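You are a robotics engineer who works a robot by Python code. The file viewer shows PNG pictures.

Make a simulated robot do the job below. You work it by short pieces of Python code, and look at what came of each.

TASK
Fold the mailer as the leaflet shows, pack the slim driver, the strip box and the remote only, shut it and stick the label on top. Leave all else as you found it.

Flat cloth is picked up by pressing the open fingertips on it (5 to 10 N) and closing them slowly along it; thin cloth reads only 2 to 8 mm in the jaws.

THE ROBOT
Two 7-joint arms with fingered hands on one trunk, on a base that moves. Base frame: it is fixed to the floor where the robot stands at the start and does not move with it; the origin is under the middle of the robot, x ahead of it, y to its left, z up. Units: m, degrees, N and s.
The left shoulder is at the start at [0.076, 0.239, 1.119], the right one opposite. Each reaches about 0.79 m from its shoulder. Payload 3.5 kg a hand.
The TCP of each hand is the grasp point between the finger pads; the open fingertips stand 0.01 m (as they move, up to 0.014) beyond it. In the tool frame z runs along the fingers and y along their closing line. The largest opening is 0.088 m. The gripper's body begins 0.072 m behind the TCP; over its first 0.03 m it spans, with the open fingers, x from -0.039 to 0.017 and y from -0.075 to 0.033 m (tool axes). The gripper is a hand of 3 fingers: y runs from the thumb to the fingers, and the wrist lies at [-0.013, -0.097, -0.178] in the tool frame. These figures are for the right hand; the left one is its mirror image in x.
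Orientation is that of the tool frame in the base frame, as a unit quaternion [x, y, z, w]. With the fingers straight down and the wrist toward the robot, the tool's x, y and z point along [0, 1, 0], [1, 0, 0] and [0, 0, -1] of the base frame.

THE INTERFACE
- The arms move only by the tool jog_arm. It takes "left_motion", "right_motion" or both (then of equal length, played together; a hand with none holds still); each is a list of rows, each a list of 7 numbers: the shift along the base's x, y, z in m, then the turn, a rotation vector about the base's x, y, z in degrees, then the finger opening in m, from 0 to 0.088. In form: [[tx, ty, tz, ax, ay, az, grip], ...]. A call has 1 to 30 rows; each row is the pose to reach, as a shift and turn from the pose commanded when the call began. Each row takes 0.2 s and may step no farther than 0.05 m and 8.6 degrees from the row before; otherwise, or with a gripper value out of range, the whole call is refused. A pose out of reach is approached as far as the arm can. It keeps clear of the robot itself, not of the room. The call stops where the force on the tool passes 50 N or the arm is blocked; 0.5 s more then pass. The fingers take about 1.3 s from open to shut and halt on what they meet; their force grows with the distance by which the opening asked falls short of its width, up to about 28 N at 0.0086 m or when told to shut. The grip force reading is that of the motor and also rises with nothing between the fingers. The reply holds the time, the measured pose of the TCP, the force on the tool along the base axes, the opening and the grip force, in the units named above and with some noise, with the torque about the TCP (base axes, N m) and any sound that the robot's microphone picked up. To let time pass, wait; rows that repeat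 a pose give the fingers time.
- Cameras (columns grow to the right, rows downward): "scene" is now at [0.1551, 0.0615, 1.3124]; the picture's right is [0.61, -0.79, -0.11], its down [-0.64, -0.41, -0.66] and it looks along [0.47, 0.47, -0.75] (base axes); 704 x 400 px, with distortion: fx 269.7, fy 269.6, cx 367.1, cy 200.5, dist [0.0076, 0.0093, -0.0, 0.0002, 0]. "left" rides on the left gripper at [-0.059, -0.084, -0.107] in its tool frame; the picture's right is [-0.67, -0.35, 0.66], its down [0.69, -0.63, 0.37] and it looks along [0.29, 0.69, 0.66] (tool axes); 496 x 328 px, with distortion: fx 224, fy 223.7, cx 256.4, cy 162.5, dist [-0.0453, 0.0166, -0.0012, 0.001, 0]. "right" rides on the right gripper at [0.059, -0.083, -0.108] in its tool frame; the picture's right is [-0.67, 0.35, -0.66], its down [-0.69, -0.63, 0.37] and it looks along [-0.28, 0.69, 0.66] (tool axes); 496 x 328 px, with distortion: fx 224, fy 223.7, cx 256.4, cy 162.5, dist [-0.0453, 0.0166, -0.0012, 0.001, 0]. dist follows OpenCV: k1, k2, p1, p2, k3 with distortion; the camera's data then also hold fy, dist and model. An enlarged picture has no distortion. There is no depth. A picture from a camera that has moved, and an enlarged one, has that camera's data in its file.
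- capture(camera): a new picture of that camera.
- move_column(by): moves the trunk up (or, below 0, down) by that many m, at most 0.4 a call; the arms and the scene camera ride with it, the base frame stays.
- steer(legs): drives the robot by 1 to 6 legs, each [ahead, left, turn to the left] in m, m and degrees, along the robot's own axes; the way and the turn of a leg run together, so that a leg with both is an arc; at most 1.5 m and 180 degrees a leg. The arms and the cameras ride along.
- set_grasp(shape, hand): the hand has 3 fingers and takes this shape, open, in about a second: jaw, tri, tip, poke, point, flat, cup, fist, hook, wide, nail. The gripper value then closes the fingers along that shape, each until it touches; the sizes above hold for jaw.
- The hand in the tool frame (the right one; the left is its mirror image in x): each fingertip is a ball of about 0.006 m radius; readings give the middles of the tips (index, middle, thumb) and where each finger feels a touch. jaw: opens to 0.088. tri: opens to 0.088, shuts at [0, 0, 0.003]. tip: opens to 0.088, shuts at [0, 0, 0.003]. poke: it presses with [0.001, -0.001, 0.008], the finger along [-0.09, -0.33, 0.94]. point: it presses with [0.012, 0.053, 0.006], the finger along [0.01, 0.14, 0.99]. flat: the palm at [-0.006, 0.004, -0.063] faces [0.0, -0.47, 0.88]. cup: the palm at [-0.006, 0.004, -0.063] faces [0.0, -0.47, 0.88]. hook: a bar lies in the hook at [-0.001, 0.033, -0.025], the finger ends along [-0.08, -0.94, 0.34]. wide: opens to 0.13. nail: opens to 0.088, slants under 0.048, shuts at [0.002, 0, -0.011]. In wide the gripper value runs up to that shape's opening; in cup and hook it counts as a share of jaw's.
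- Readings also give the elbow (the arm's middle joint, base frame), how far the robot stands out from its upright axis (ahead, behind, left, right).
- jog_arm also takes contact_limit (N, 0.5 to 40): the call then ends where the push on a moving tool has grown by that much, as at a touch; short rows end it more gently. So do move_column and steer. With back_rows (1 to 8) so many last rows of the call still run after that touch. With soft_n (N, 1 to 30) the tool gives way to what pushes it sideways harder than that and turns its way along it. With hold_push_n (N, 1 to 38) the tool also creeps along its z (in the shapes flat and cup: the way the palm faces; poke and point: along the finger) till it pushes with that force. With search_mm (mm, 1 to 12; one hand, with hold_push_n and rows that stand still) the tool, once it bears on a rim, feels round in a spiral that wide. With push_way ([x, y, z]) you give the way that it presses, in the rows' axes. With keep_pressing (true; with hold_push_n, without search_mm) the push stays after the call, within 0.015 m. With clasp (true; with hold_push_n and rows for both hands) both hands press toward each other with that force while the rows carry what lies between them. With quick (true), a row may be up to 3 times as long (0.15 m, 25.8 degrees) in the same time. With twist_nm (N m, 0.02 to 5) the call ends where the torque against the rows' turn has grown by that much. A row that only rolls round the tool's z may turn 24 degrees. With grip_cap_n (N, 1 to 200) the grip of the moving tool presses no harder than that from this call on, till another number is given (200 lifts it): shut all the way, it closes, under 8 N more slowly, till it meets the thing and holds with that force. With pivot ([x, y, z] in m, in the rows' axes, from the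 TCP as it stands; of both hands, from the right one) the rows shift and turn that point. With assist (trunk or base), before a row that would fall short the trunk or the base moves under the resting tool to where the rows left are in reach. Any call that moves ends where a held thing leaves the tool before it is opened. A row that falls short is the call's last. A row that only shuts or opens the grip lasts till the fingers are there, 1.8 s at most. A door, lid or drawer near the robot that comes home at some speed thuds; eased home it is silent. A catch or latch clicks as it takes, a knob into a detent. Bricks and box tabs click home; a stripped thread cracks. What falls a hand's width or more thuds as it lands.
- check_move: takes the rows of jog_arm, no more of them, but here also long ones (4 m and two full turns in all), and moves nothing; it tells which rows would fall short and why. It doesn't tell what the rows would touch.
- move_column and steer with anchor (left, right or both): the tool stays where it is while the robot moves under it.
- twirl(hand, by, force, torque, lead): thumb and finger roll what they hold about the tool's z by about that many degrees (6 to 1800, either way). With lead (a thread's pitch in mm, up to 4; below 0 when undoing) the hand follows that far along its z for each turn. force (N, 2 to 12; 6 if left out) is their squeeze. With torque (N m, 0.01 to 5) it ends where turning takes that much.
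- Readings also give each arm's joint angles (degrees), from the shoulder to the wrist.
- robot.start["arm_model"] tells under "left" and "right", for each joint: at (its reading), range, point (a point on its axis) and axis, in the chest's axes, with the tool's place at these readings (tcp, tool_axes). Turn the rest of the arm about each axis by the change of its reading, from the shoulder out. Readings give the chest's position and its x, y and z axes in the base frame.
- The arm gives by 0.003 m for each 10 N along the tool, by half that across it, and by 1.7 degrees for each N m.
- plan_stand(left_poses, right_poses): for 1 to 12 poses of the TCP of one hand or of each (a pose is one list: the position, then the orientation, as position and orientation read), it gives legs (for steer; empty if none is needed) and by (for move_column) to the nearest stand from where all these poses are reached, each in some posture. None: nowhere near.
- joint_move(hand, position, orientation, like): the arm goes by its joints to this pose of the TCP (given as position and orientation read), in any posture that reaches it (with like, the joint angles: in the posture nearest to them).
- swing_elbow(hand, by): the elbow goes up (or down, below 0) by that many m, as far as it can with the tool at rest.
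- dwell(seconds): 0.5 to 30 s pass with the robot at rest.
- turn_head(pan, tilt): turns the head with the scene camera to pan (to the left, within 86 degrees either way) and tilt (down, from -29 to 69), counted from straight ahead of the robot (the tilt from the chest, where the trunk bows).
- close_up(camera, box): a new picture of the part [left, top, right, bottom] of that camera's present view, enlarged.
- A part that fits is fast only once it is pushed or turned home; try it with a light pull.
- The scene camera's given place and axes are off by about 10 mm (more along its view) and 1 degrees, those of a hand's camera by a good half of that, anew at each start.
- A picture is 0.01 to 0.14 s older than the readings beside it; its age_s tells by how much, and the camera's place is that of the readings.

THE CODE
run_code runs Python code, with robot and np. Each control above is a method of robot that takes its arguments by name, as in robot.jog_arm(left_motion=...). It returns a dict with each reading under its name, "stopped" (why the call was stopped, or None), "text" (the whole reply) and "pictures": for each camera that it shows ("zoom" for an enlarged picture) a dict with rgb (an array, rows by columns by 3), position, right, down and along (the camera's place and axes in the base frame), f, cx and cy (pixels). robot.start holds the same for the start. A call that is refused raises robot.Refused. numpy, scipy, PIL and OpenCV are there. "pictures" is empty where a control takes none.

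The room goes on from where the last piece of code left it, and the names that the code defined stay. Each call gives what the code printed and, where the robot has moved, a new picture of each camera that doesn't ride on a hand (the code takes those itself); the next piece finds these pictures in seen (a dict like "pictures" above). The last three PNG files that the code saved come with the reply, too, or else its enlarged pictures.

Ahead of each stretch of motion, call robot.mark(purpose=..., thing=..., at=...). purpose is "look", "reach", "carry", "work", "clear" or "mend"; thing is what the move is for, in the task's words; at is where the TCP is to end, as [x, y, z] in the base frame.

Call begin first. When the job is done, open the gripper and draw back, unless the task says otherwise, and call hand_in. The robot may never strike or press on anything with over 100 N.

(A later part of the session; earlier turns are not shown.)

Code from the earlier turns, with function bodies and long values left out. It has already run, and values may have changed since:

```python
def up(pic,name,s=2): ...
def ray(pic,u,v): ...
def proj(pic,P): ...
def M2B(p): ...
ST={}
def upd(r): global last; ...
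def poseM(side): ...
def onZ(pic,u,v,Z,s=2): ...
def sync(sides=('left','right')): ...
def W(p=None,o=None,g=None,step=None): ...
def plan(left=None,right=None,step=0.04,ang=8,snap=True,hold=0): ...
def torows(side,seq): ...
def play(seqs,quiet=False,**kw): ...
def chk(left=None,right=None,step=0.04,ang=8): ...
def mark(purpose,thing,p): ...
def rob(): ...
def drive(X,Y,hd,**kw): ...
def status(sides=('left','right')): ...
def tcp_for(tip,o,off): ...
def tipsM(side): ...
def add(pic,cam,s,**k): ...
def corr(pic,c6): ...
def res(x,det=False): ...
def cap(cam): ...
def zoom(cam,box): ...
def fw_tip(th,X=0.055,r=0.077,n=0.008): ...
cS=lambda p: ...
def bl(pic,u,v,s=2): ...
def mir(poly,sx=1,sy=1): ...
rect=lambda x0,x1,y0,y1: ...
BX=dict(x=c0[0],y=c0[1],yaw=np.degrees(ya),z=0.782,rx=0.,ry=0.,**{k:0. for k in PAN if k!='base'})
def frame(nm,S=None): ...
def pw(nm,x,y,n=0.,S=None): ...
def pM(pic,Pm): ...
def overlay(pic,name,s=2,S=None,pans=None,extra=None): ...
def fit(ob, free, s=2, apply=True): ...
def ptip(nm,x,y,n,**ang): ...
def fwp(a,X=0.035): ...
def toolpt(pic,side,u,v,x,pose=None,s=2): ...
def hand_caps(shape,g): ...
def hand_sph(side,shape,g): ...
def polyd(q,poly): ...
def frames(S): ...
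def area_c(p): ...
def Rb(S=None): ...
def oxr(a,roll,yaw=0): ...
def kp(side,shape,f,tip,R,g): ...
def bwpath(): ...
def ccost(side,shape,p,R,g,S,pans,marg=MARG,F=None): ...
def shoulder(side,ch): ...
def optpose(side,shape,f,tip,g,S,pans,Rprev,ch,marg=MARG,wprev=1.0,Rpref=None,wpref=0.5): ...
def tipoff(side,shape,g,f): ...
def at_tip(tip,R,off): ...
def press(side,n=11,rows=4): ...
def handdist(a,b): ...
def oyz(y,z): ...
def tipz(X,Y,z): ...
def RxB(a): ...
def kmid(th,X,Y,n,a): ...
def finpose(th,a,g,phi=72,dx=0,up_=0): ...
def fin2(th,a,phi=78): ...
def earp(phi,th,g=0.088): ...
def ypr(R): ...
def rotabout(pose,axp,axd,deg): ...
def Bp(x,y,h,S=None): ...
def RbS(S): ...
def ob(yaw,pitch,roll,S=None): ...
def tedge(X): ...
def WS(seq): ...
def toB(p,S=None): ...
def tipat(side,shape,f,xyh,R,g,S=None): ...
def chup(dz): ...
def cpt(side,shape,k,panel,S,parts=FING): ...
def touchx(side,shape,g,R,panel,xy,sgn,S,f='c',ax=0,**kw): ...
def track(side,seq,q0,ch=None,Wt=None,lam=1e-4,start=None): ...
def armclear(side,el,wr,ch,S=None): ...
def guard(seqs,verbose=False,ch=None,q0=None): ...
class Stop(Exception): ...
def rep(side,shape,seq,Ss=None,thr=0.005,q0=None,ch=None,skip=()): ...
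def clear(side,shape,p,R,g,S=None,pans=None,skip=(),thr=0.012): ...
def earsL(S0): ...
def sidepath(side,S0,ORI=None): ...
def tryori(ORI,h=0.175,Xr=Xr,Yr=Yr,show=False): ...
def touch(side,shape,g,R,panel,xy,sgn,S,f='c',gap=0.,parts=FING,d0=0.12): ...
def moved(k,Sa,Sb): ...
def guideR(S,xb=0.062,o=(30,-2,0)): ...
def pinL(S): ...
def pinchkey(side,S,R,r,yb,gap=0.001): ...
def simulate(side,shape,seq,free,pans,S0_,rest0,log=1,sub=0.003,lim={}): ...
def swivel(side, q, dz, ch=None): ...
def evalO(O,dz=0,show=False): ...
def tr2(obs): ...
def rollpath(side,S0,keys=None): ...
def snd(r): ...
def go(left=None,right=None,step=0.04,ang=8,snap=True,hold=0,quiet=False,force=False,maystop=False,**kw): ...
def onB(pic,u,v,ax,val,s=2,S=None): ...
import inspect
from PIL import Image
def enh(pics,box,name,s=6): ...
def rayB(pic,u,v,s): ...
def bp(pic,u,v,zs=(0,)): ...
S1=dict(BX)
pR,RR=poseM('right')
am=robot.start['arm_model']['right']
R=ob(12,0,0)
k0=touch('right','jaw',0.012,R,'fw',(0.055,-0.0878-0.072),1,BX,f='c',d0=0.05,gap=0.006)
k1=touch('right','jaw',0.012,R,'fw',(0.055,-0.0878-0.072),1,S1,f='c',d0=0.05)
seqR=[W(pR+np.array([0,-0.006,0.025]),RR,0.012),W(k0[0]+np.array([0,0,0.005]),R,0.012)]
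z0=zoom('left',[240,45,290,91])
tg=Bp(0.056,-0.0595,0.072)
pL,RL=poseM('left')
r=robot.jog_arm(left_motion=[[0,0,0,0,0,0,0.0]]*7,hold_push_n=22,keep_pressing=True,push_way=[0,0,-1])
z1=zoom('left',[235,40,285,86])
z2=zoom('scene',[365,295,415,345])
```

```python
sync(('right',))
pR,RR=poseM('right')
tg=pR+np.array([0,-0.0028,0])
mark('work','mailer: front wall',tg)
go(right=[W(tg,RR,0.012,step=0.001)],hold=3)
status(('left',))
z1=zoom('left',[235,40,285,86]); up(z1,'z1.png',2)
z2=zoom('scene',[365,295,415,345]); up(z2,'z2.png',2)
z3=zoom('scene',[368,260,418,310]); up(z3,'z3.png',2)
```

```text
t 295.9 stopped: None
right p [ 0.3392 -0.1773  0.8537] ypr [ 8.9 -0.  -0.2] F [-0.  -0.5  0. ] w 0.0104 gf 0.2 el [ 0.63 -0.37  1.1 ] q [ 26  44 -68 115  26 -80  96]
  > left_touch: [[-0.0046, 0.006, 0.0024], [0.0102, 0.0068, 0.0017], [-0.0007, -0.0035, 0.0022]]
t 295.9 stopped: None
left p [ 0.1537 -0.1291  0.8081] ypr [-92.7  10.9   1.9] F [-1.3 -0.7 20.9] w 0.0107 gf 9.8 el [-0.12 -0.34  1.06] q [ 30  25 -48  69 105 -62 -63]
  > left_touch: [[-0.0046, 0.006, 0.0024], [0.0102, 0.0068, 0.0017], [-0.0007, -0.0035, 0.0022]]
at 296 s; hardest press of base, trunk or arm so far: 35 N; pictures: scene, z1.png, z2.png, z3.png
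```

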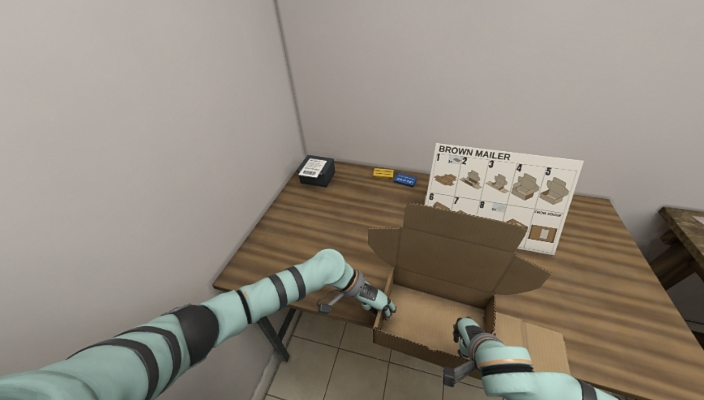

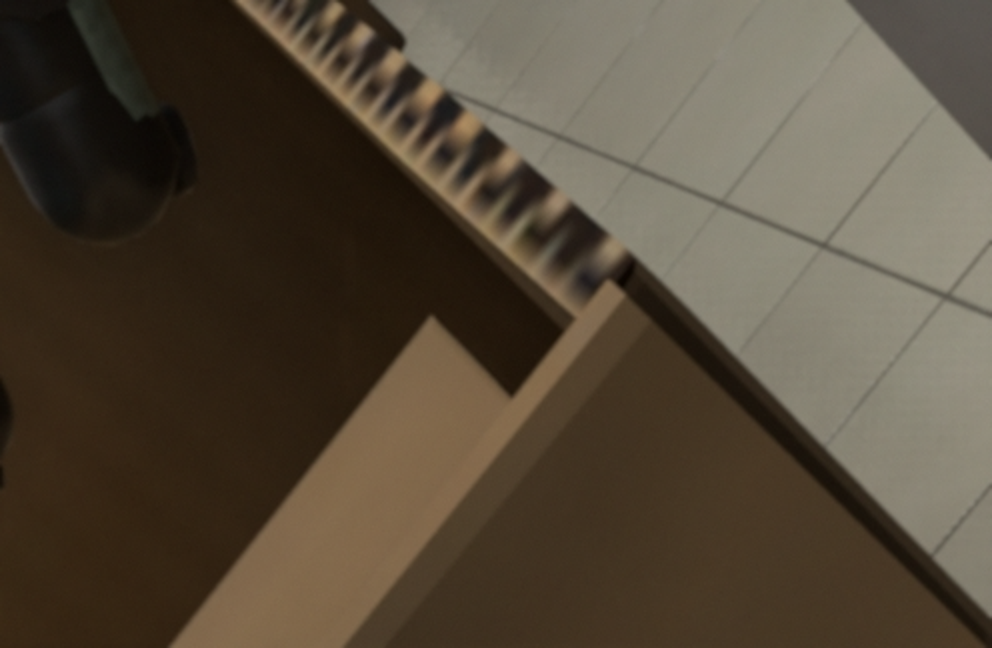

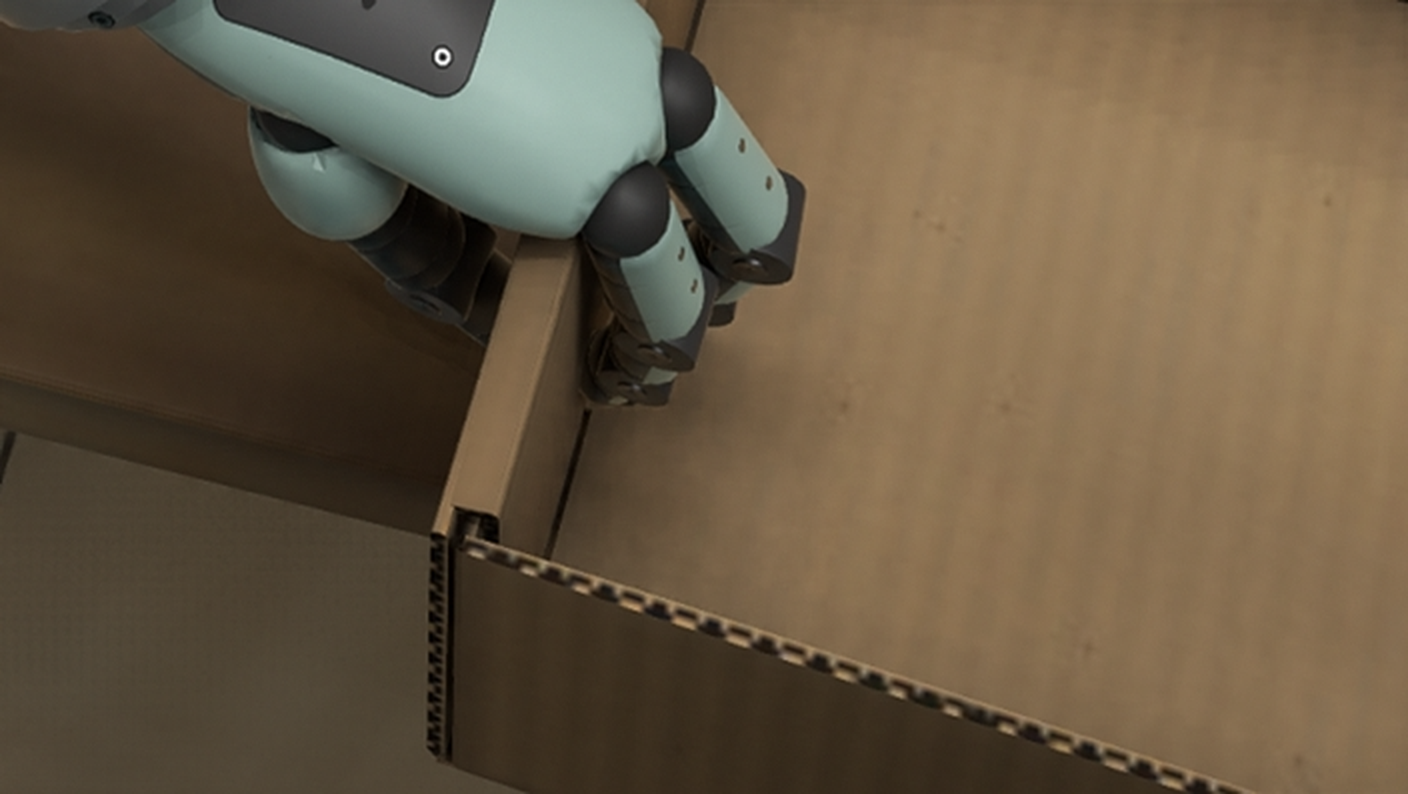

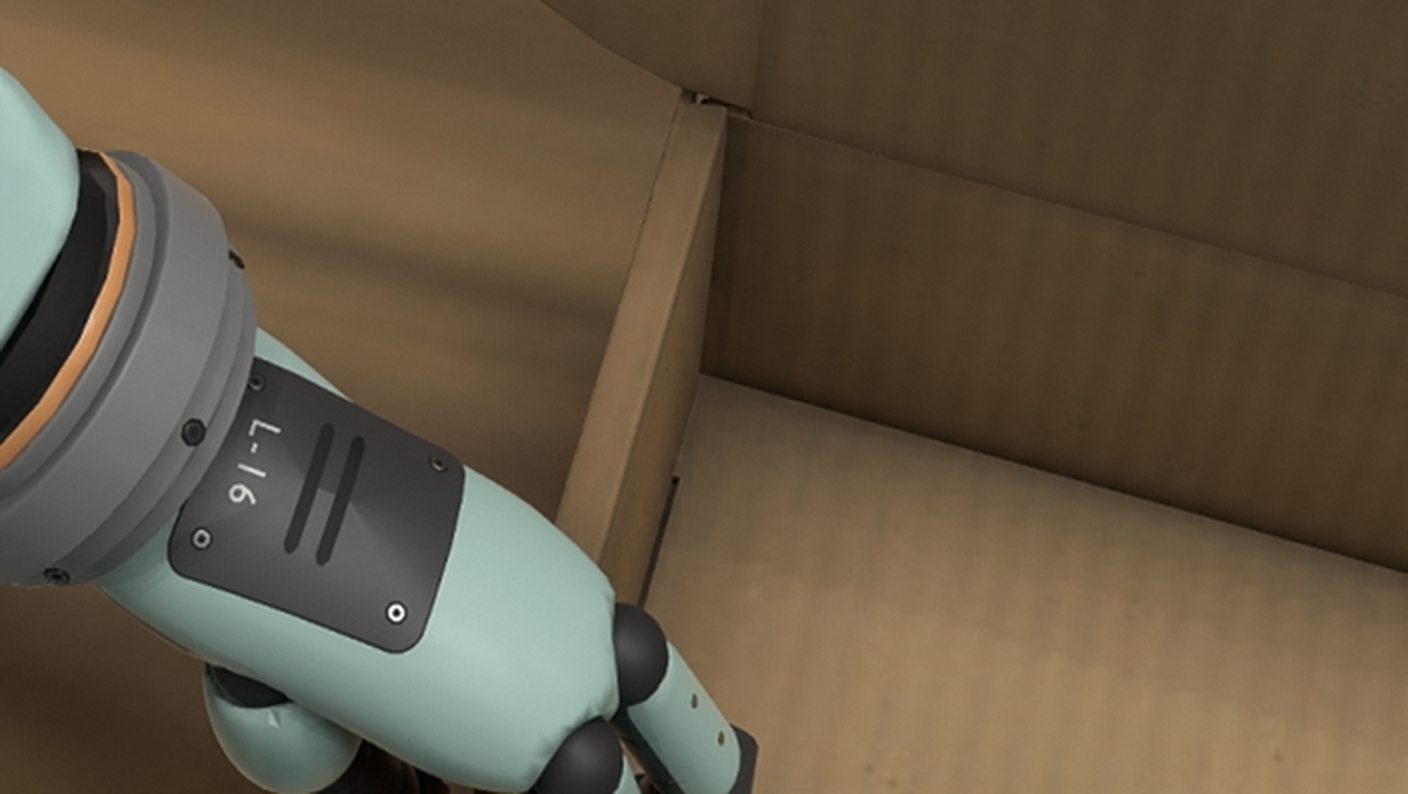

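```python
def avgzoom(cam,box,name,s=3,n=4,gam=0.8,gain=300,crop=None):
    zz=[zoom(cam,box) for i in range(n)]
    a=np.mean([p['rgb'].astype(float) for p in zz],0)
    a=np.clip((a/255)**gam*gain,0,255).astype(np.uint8)
    if crop is not None: a=a[crop[1]:crop[3],crop[0]:crop[2]]
    Image.fromarray(a).resize((a.shape[1]*s,a.shape[0]*s),Image.BICUBIC).save(name)
    return zz[0]
zf=avgzoom('scene',[366,320,386,340],'z1.png',s=2,gam=0.6,gain=330)
zk=avgzoom('scene',[382,258,402,278],'z2.png',s=2,gam=0.6,gain=330)
zl2=avgzoom('left',[245,50,280,78],'z3.png',s=3,gam=0.6,gain=330)
print(ST['left_moment'],ST['left_force'])
```

```text
[0.06, 0.12, 0.01] [-1.2, 0.9, 20.9]
at 296 s; hardest press of base, trunk or arm so far: 35 N; pictures: z1.png, z2.png, z3.png
```

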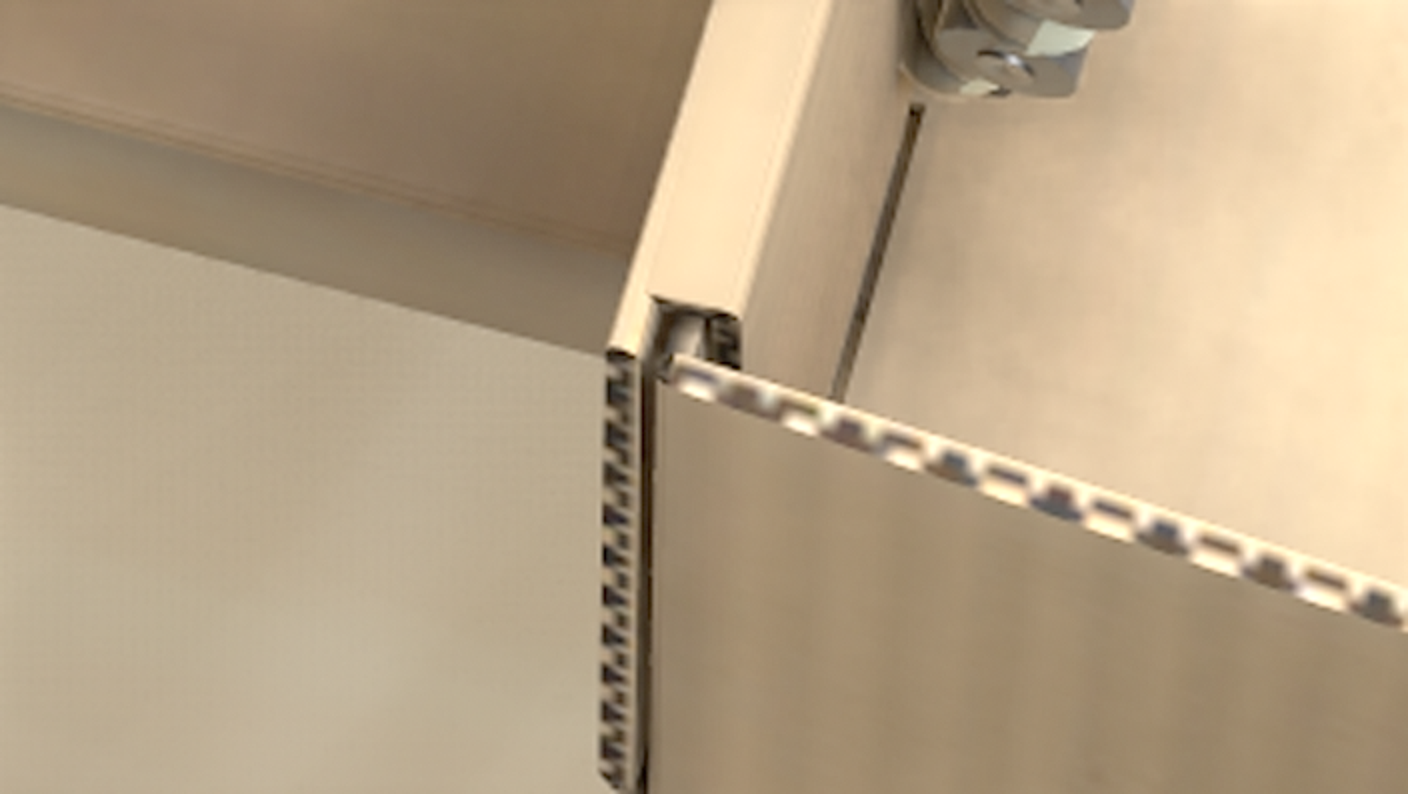

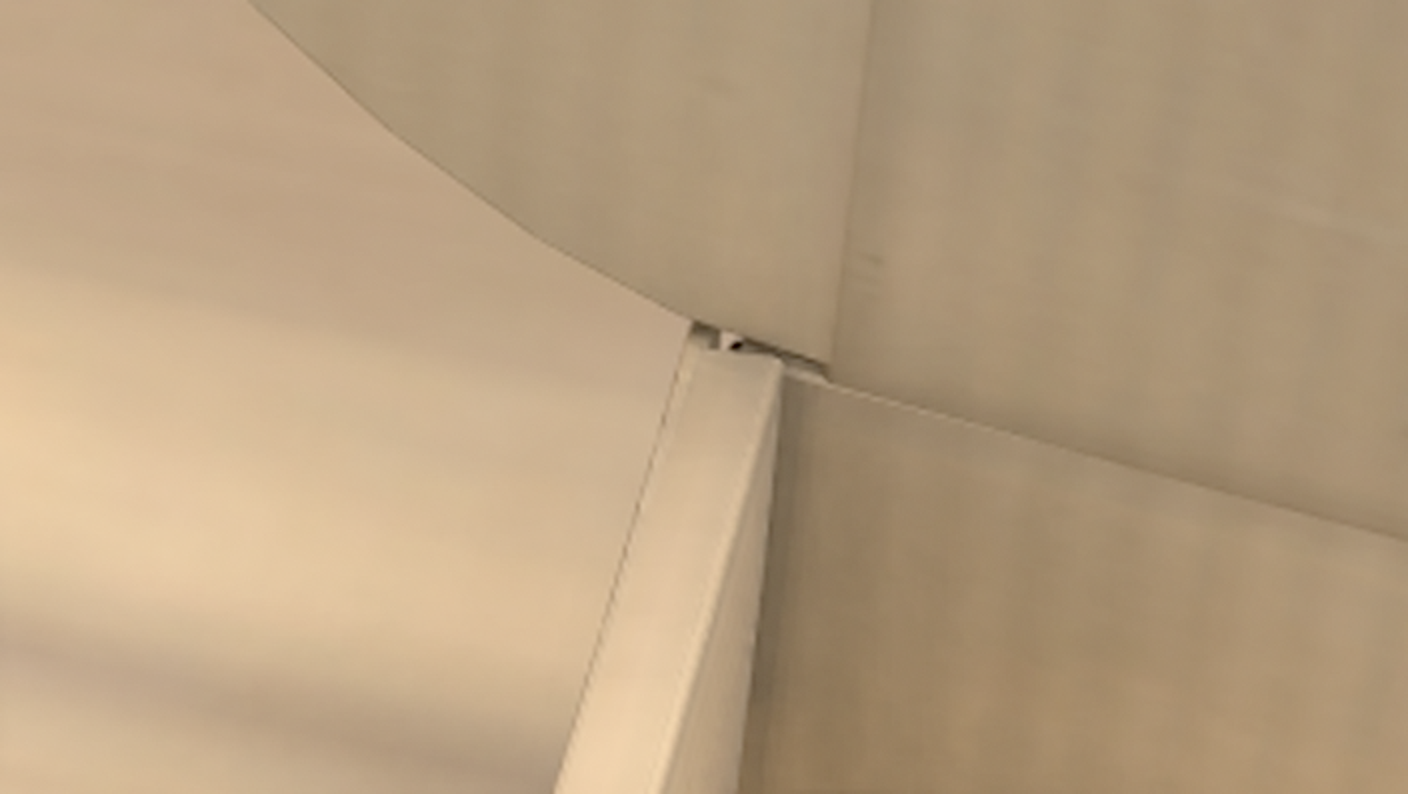

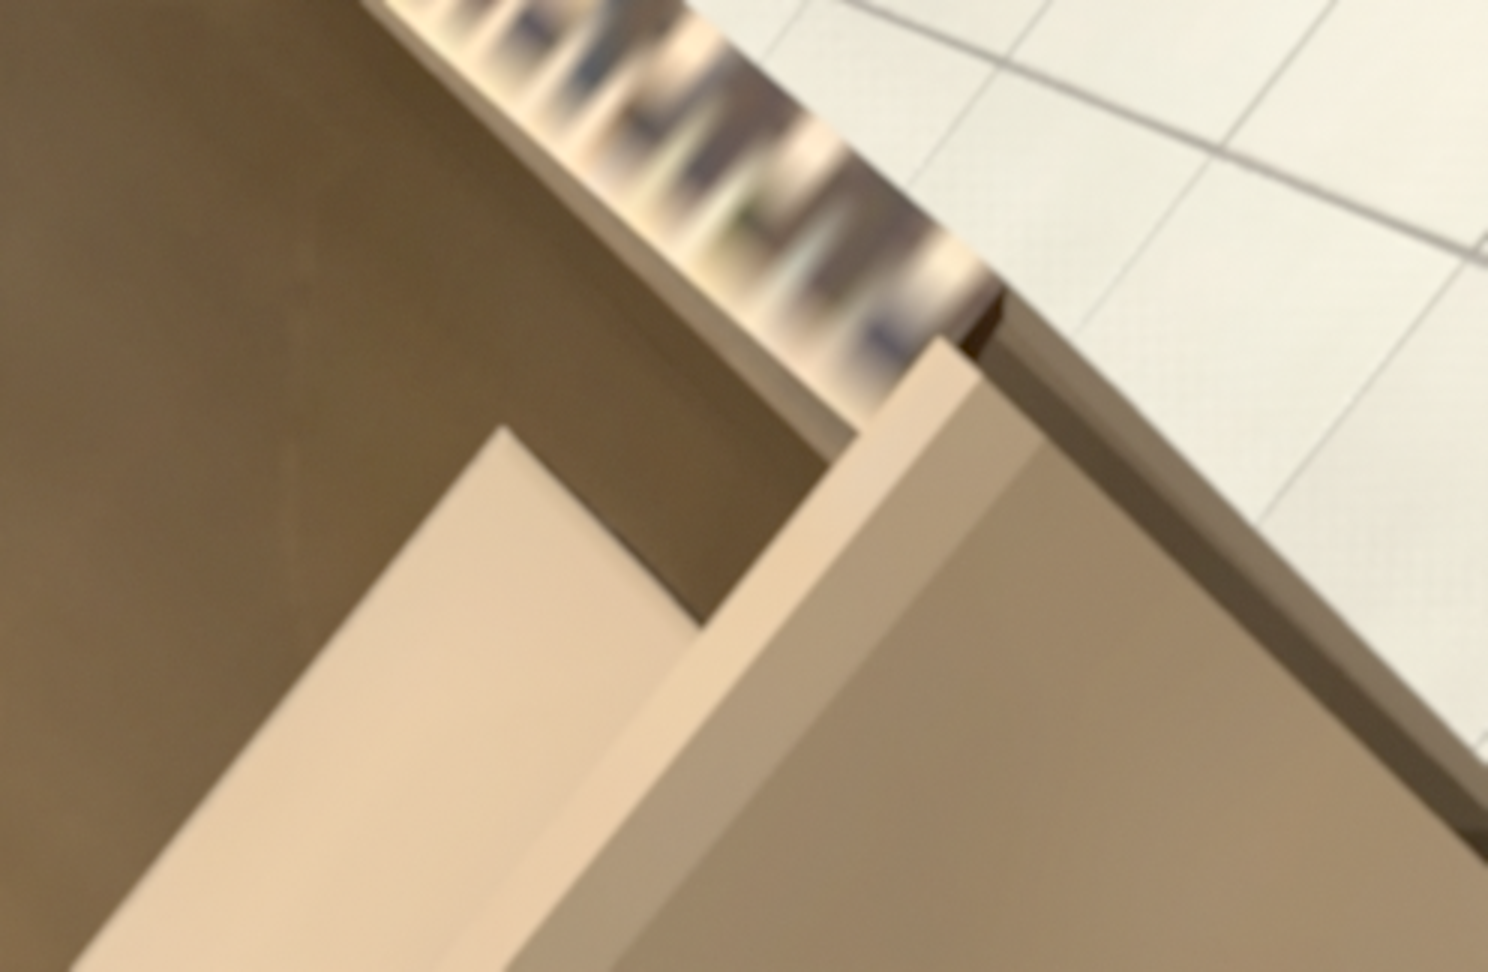

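```python
zw=zoom('scene',[365,255,505,385]); up(zw,'z1.png',2)
overlay(zw,'z2.png',2)
```

```text
at 296 s; hardest press of base, trunk or arm so far: 35 N; pictures: z1.png, z2.png
```

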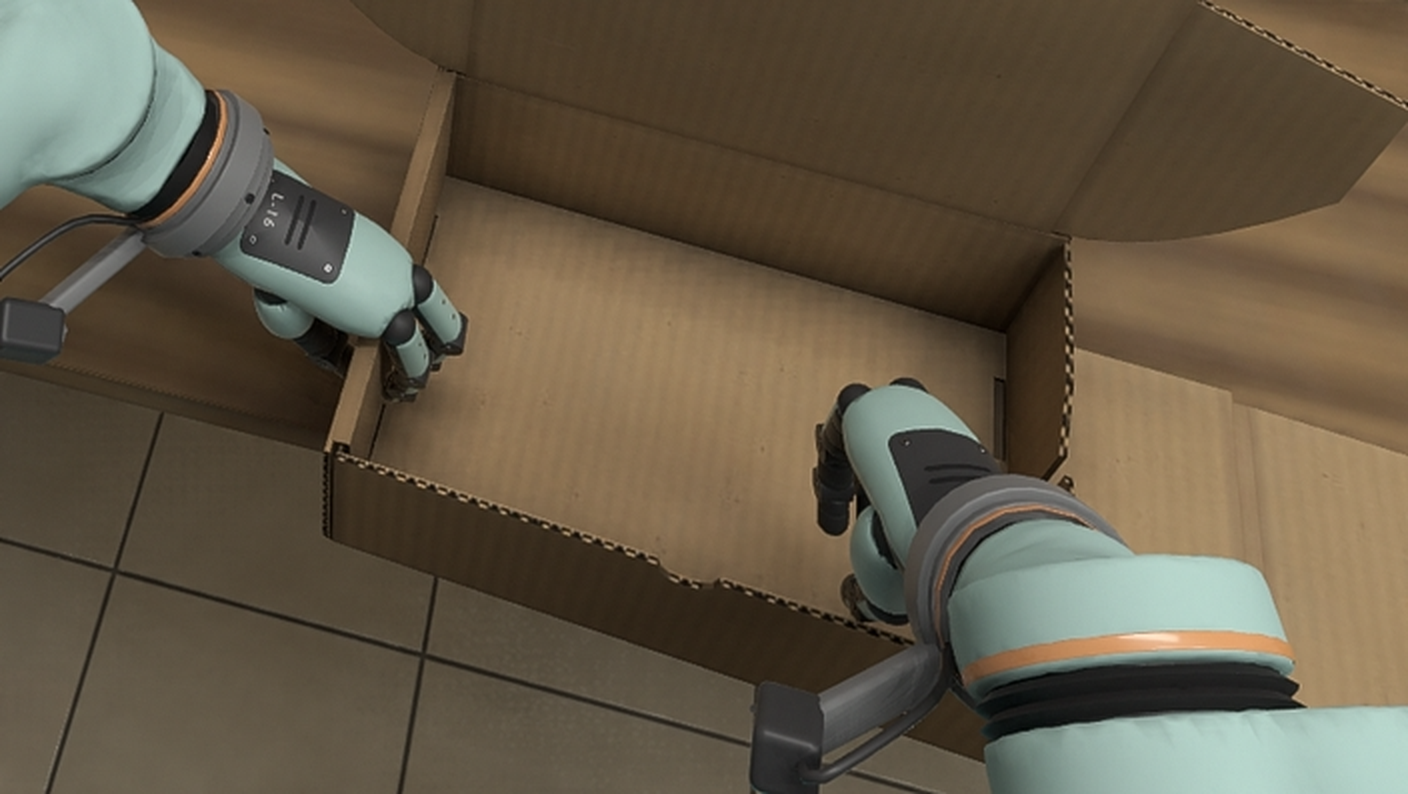

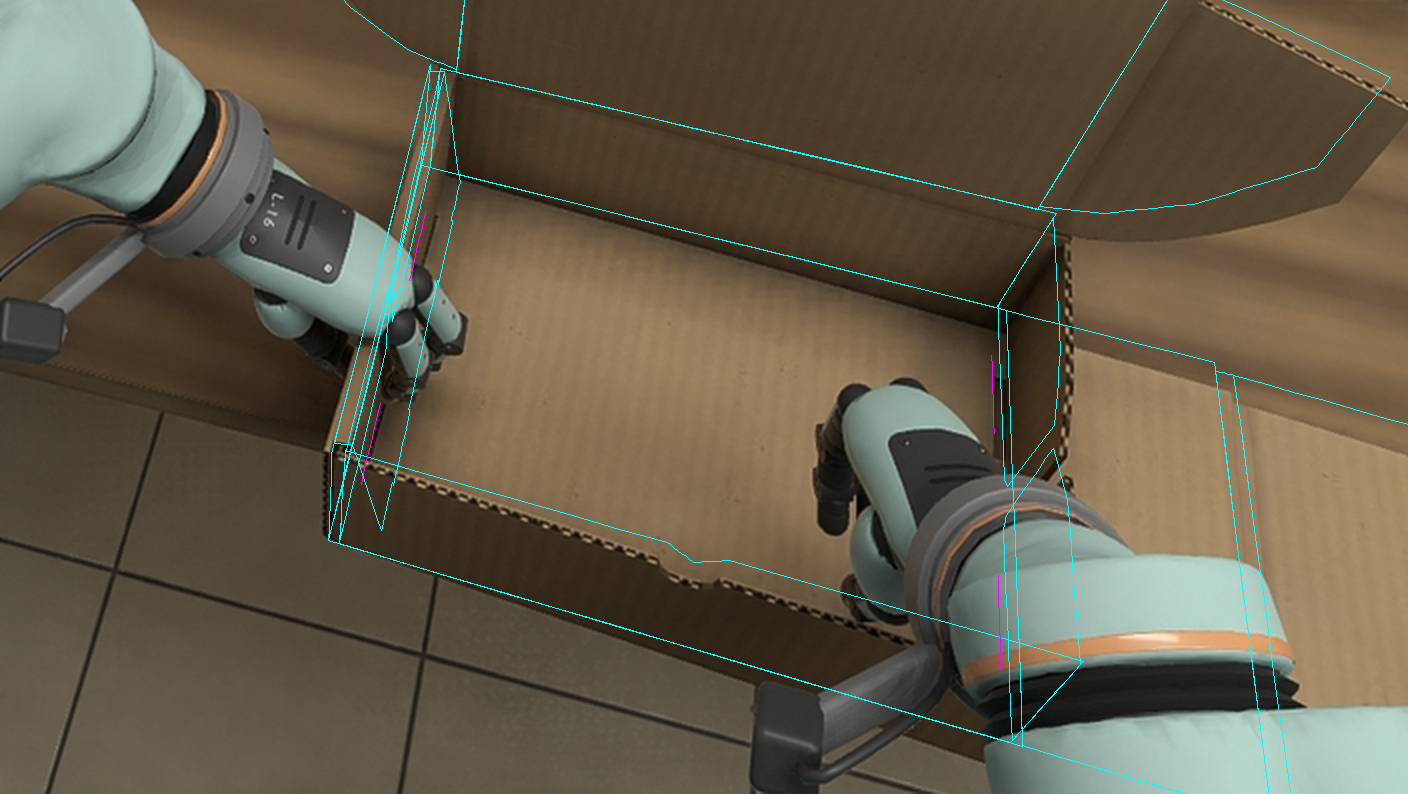

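```python
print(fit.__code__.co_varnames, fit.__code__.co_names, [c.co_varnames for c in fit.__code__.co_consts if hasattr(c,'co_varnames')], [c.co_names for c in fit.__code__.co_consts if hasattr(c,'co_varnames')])
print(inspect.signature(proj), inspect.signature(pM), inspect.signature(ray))
print(pw('base',0,0,0), pw('base',0,0,0.001), pM('base',0,0) if False else '')
def projM(pic,p,s=2):
    d=M2B(np.array(p))-np.array(pic['position'])
    x=d@np.array(pic['right']); y=d@np.array(pic['down']); z=d@np.array(pic['along'])
    return np.array([pic['cx']+pic['f']*x/z,pic['cy']+pic['f']*y/z])*s
print(projM(zw,pw('base',-0.1345,-0.0878)), proj(zw,M2B(pw('base',-0.1345,-0.0878))))
print(onZ(zw,328,540,0.782))
```

```text
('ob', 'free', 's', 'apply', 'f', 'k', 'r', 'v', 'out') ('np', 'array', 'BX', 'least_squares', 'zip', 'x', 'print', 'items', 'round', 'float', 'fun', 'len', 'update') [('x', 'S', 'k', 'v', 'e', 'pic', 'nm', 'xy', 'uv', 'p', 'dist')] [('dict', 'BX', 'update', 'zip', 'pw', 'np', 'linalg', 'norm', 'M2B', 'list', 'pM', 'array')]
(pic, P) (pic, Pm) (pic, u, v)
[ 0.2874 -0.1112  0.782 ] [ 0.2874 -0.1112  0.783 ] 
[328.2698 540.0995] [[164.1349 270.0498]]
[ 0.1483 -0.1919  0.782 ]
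at 296 s; hardest press of base, trunk or arm so far: 35 N; pictures: none, as the robot has not moved
```

```python
ob_=[(zw,'base',(-0.1345,-0.0878),(327,538)),(zw,'sL',(-0.2212,-0.0875),(329,453)),(zw,'fw',(-0.011,-0.1735),(659,560)),(zw,'fw',(0.011,-0.1735),(721,582)),
(zw,'base',(0.1285,0.0865),(1006,332)),(zw,'lid',(0.1227,0.174),(1054,232)),(zw,'lid',(-0.1227,0.174),(467,78)),(zw,'base',(0.2212,0.0875),(1231,391)),(zw,'base',(0.1236,0.0648),(995,378)),(zw,'base',(-0.1236,0.0648),(437,215))]
BX['tL']=70;BX['iL']=110;BX['fw']=90
fit(ob_,['x','y','yaw','bw','fw'])
```

```text
{'x': 0.289, 'y': -0.1159, 'yaw': -5.0168, 'bw': 91.1303, 'fw': 90.3167} res mm [-0.5  0.3 -0.1 -0.5  0.9  0.4  1.2 -0.2 -0.4  0.1 -1.1  0.6  0.1 -0.7
 -0.6  1.4 -1.  -1.5  2.6  0.5]
at 296 s; hardest press of base, trunk or arm so far: 35 N; pictures: none, as the robot has not moved
```

```python
def boxat(pM_,r=12,cam='scene'):
    pic=cap(cam); uv=pM(pic,np.array(pM_)); uv=np.array(uv).ravel()
    return uv
pic=cap('scene')
def sbox(p,r=12):
    uv=np.array(proj(pic,M2B(np.array(p)))).ravel()
    return [int(uv[0]-r),int(uv[1]-r),int(uv[0]+r),int(uv[1]+r)]
b1=sbox(pw('base',0.225,0.07),14); b2=sbox(pw('base',0.312,0.06),14); b3=sbox(pw('base',0.132,0.07),14)
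print(b1,b2,b3)
q1=avgzoom('scene',b1,'z1.png',s=2,gam=1.3,gain=420); q2=avgzoom('scene',b2,'z2.png',s=2,gam=1.3,gain=420); q3=avgzoom('scene',b3,'z3.png',s=2,gam=1.0,gain=400)
```

```text
[509, 312, 537, 340] [548, 327, 576, 355] [471, 301, 499, 329]
at 296 s; hardest press of base, trunk or arm so far: 35 N; pictures: z1.png, z2.png, z3.png
```

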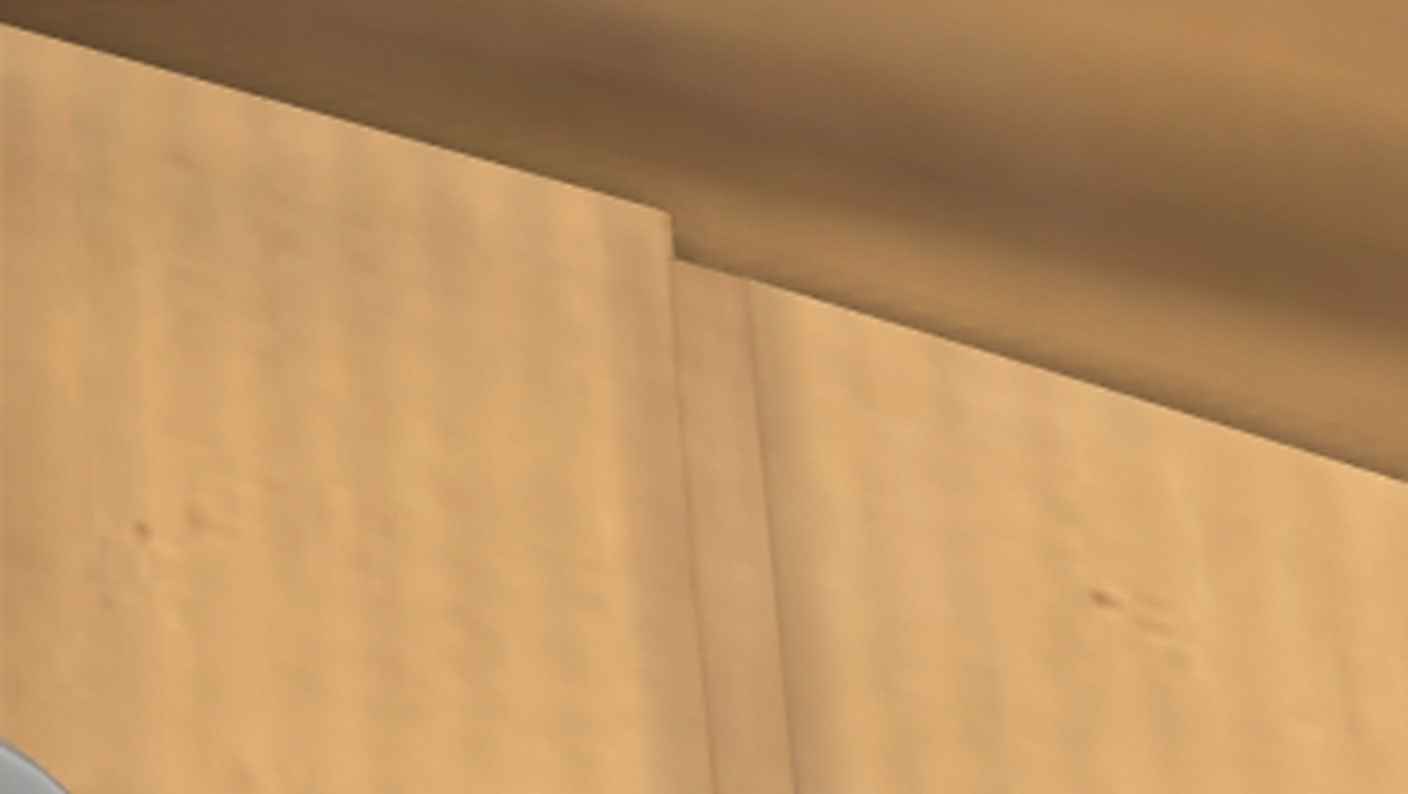

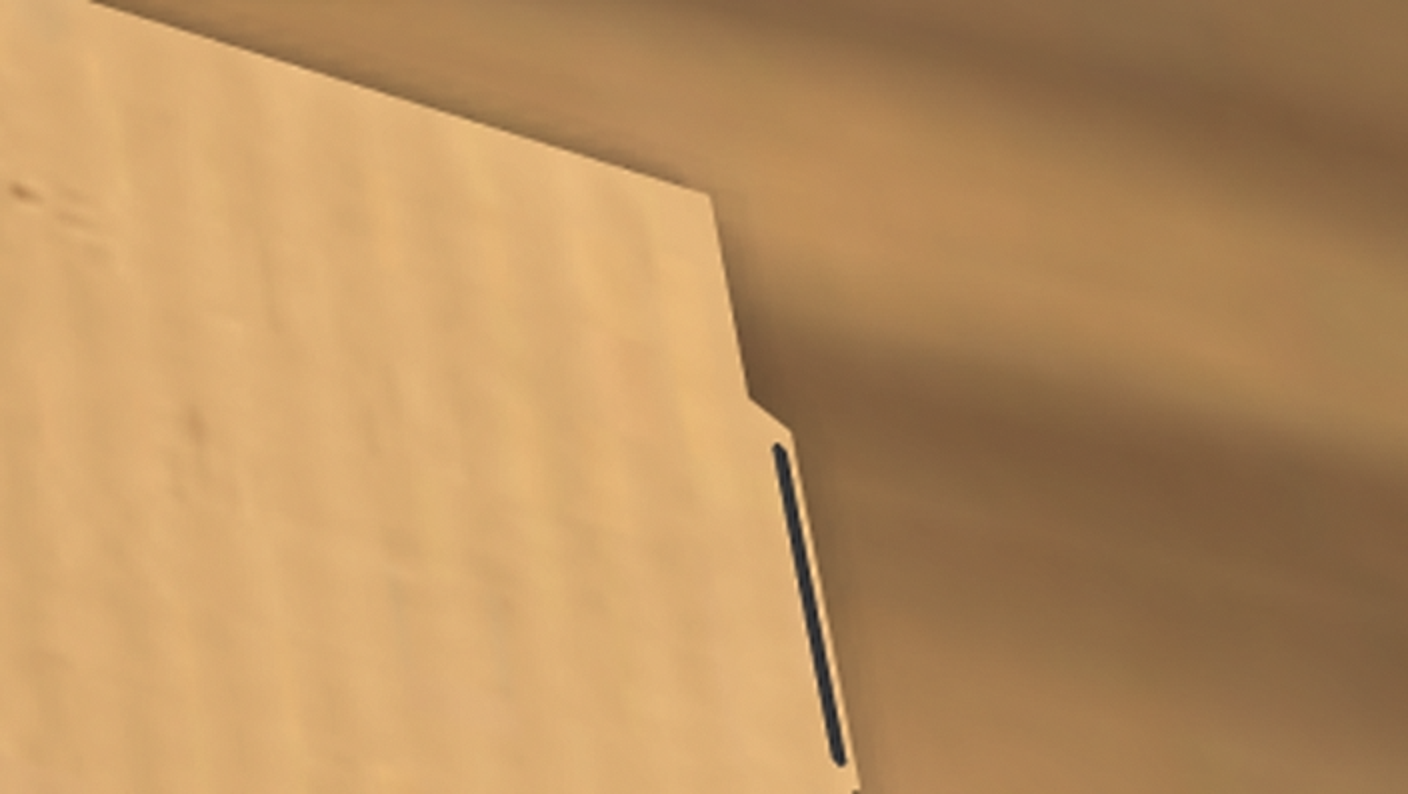

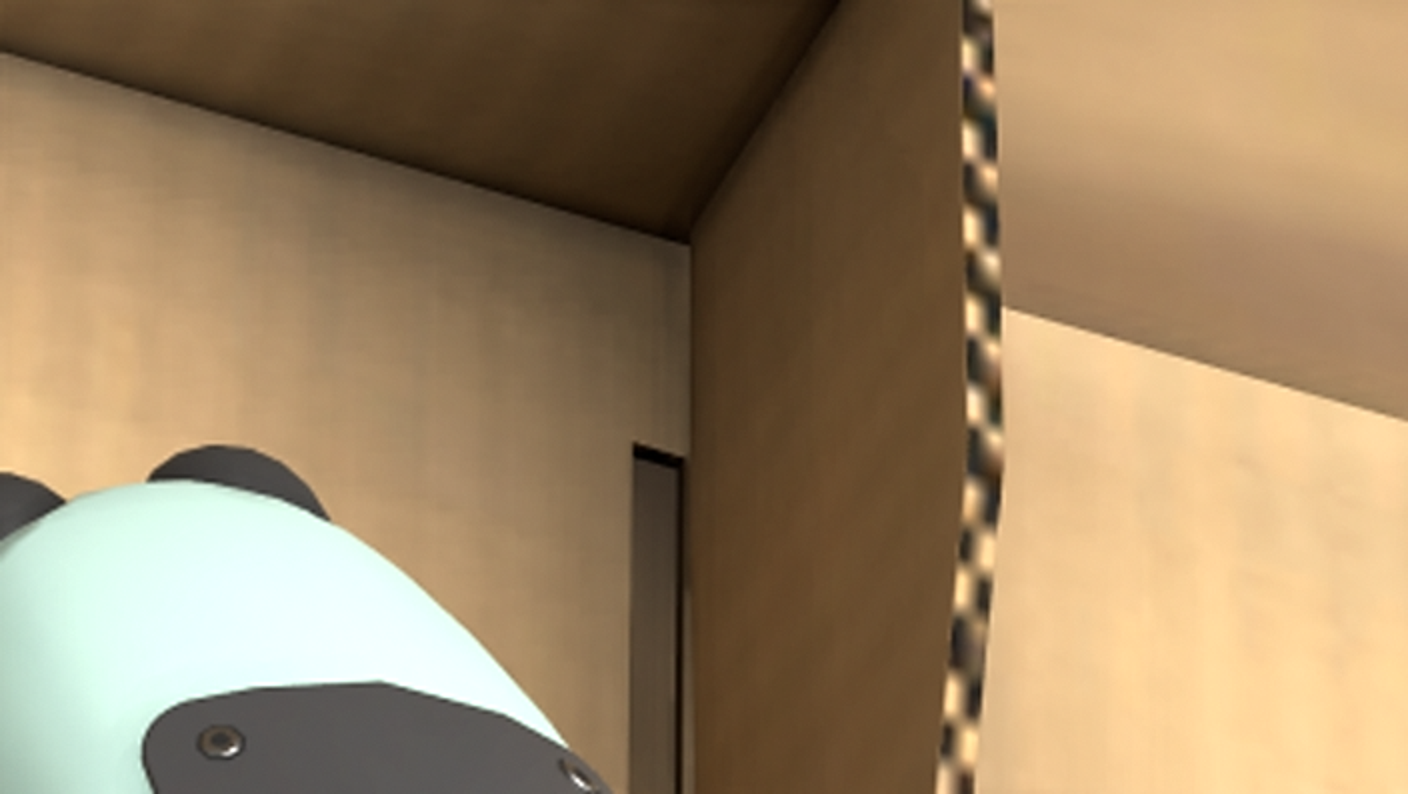

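```python
for nm,pc,(u,v) in [('t crease',q1,(673,260)),('t crease2',q1,(716,790)),('i crease',q1,(747,281)),('i crease2',q1,(796,790)),('side corner',q1,(669,213)),
 ('flap corner',q2,(709,194)),('tab root',q2,(749,398)),('tab tip',q2,(791,431)),('tab tip2',q2,(860,789)),('bead a',q2,(777,443)),('bead b',q2,(842,767)),
 ('slot in',q3,(633,442)),('slot out',q3,(685,457)),('ear foot',q3,(690,245)),('ear foot2',q3,(696,790))]:
    print(nm,bp(pc,u,v,(0.0,)))
```

```text
t crease [array([222.1,  83.7,   0. ])]
t crease2 [array([221.5,  34.5,   0. ])]
i crease [array([228.5,  83.7,   0. ])]
i crease2 [array([228.3,  36.7,   0. ])]
side corner [array([222.1,  88.3,   0. ])]
flap corner [array([314.7,  81.3,   0. ])]
tab root [array([314.8,  63.2,   0. ])]
tab tip [array([317.8,  61.3,   0. ])]
tab tip2 [array([317.7,  31.1,   0. ])]
bead a [array([316.4,  59.8,   0. ])]
bead b [array([316.6,  32.6,   0. ])]
slot in [array([124.2,  64.2,   0. ])]
slot out [array([128.9,  64.2,   0. ])]
ear foot [array([129.2,  85.7,   0. ])]
ear foot2 [array([130. ,  32.6,   0. ])]
at 296 s; hardest press of base, trunk or arm so far: 35 N; pictures: none, as the robot has not moved
```

```python
b4=sbox(Bp(0.13,0.05,0.08),16)
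q4=avgzoom('scene',b4,'z1.png',s=2,gam=0.8,gain=350)
q5=avgzoom('left',[170,0,260,75],'z2.png',s=3,gam=0.6,gain=400)
q6=avgzoom('right',[248,120,496,328],'z3.png',s=2,gam=0.7,gain=330)
for u,v in [(963,5),(967,450),(937,790)]:
    print([np.round(onB(q3,u,v,0,x,2)*1000,1) for x in (0.1292,0.130)])
```

```text
[array([129.2,  68.4,  81.8]), array([130. ,  70. ,  79.2])]
[array([129.2,  28.2,  80.3]), array([130. ,  29.6,  77.7])]
[array([129.2,   3.1,  70.9]), array([130. ,   4.4,  68.3])]
at 296 s; hardest press of base, trunk or arm so far: 35 N; pictures: z1.png, z2.png, z3.png
```

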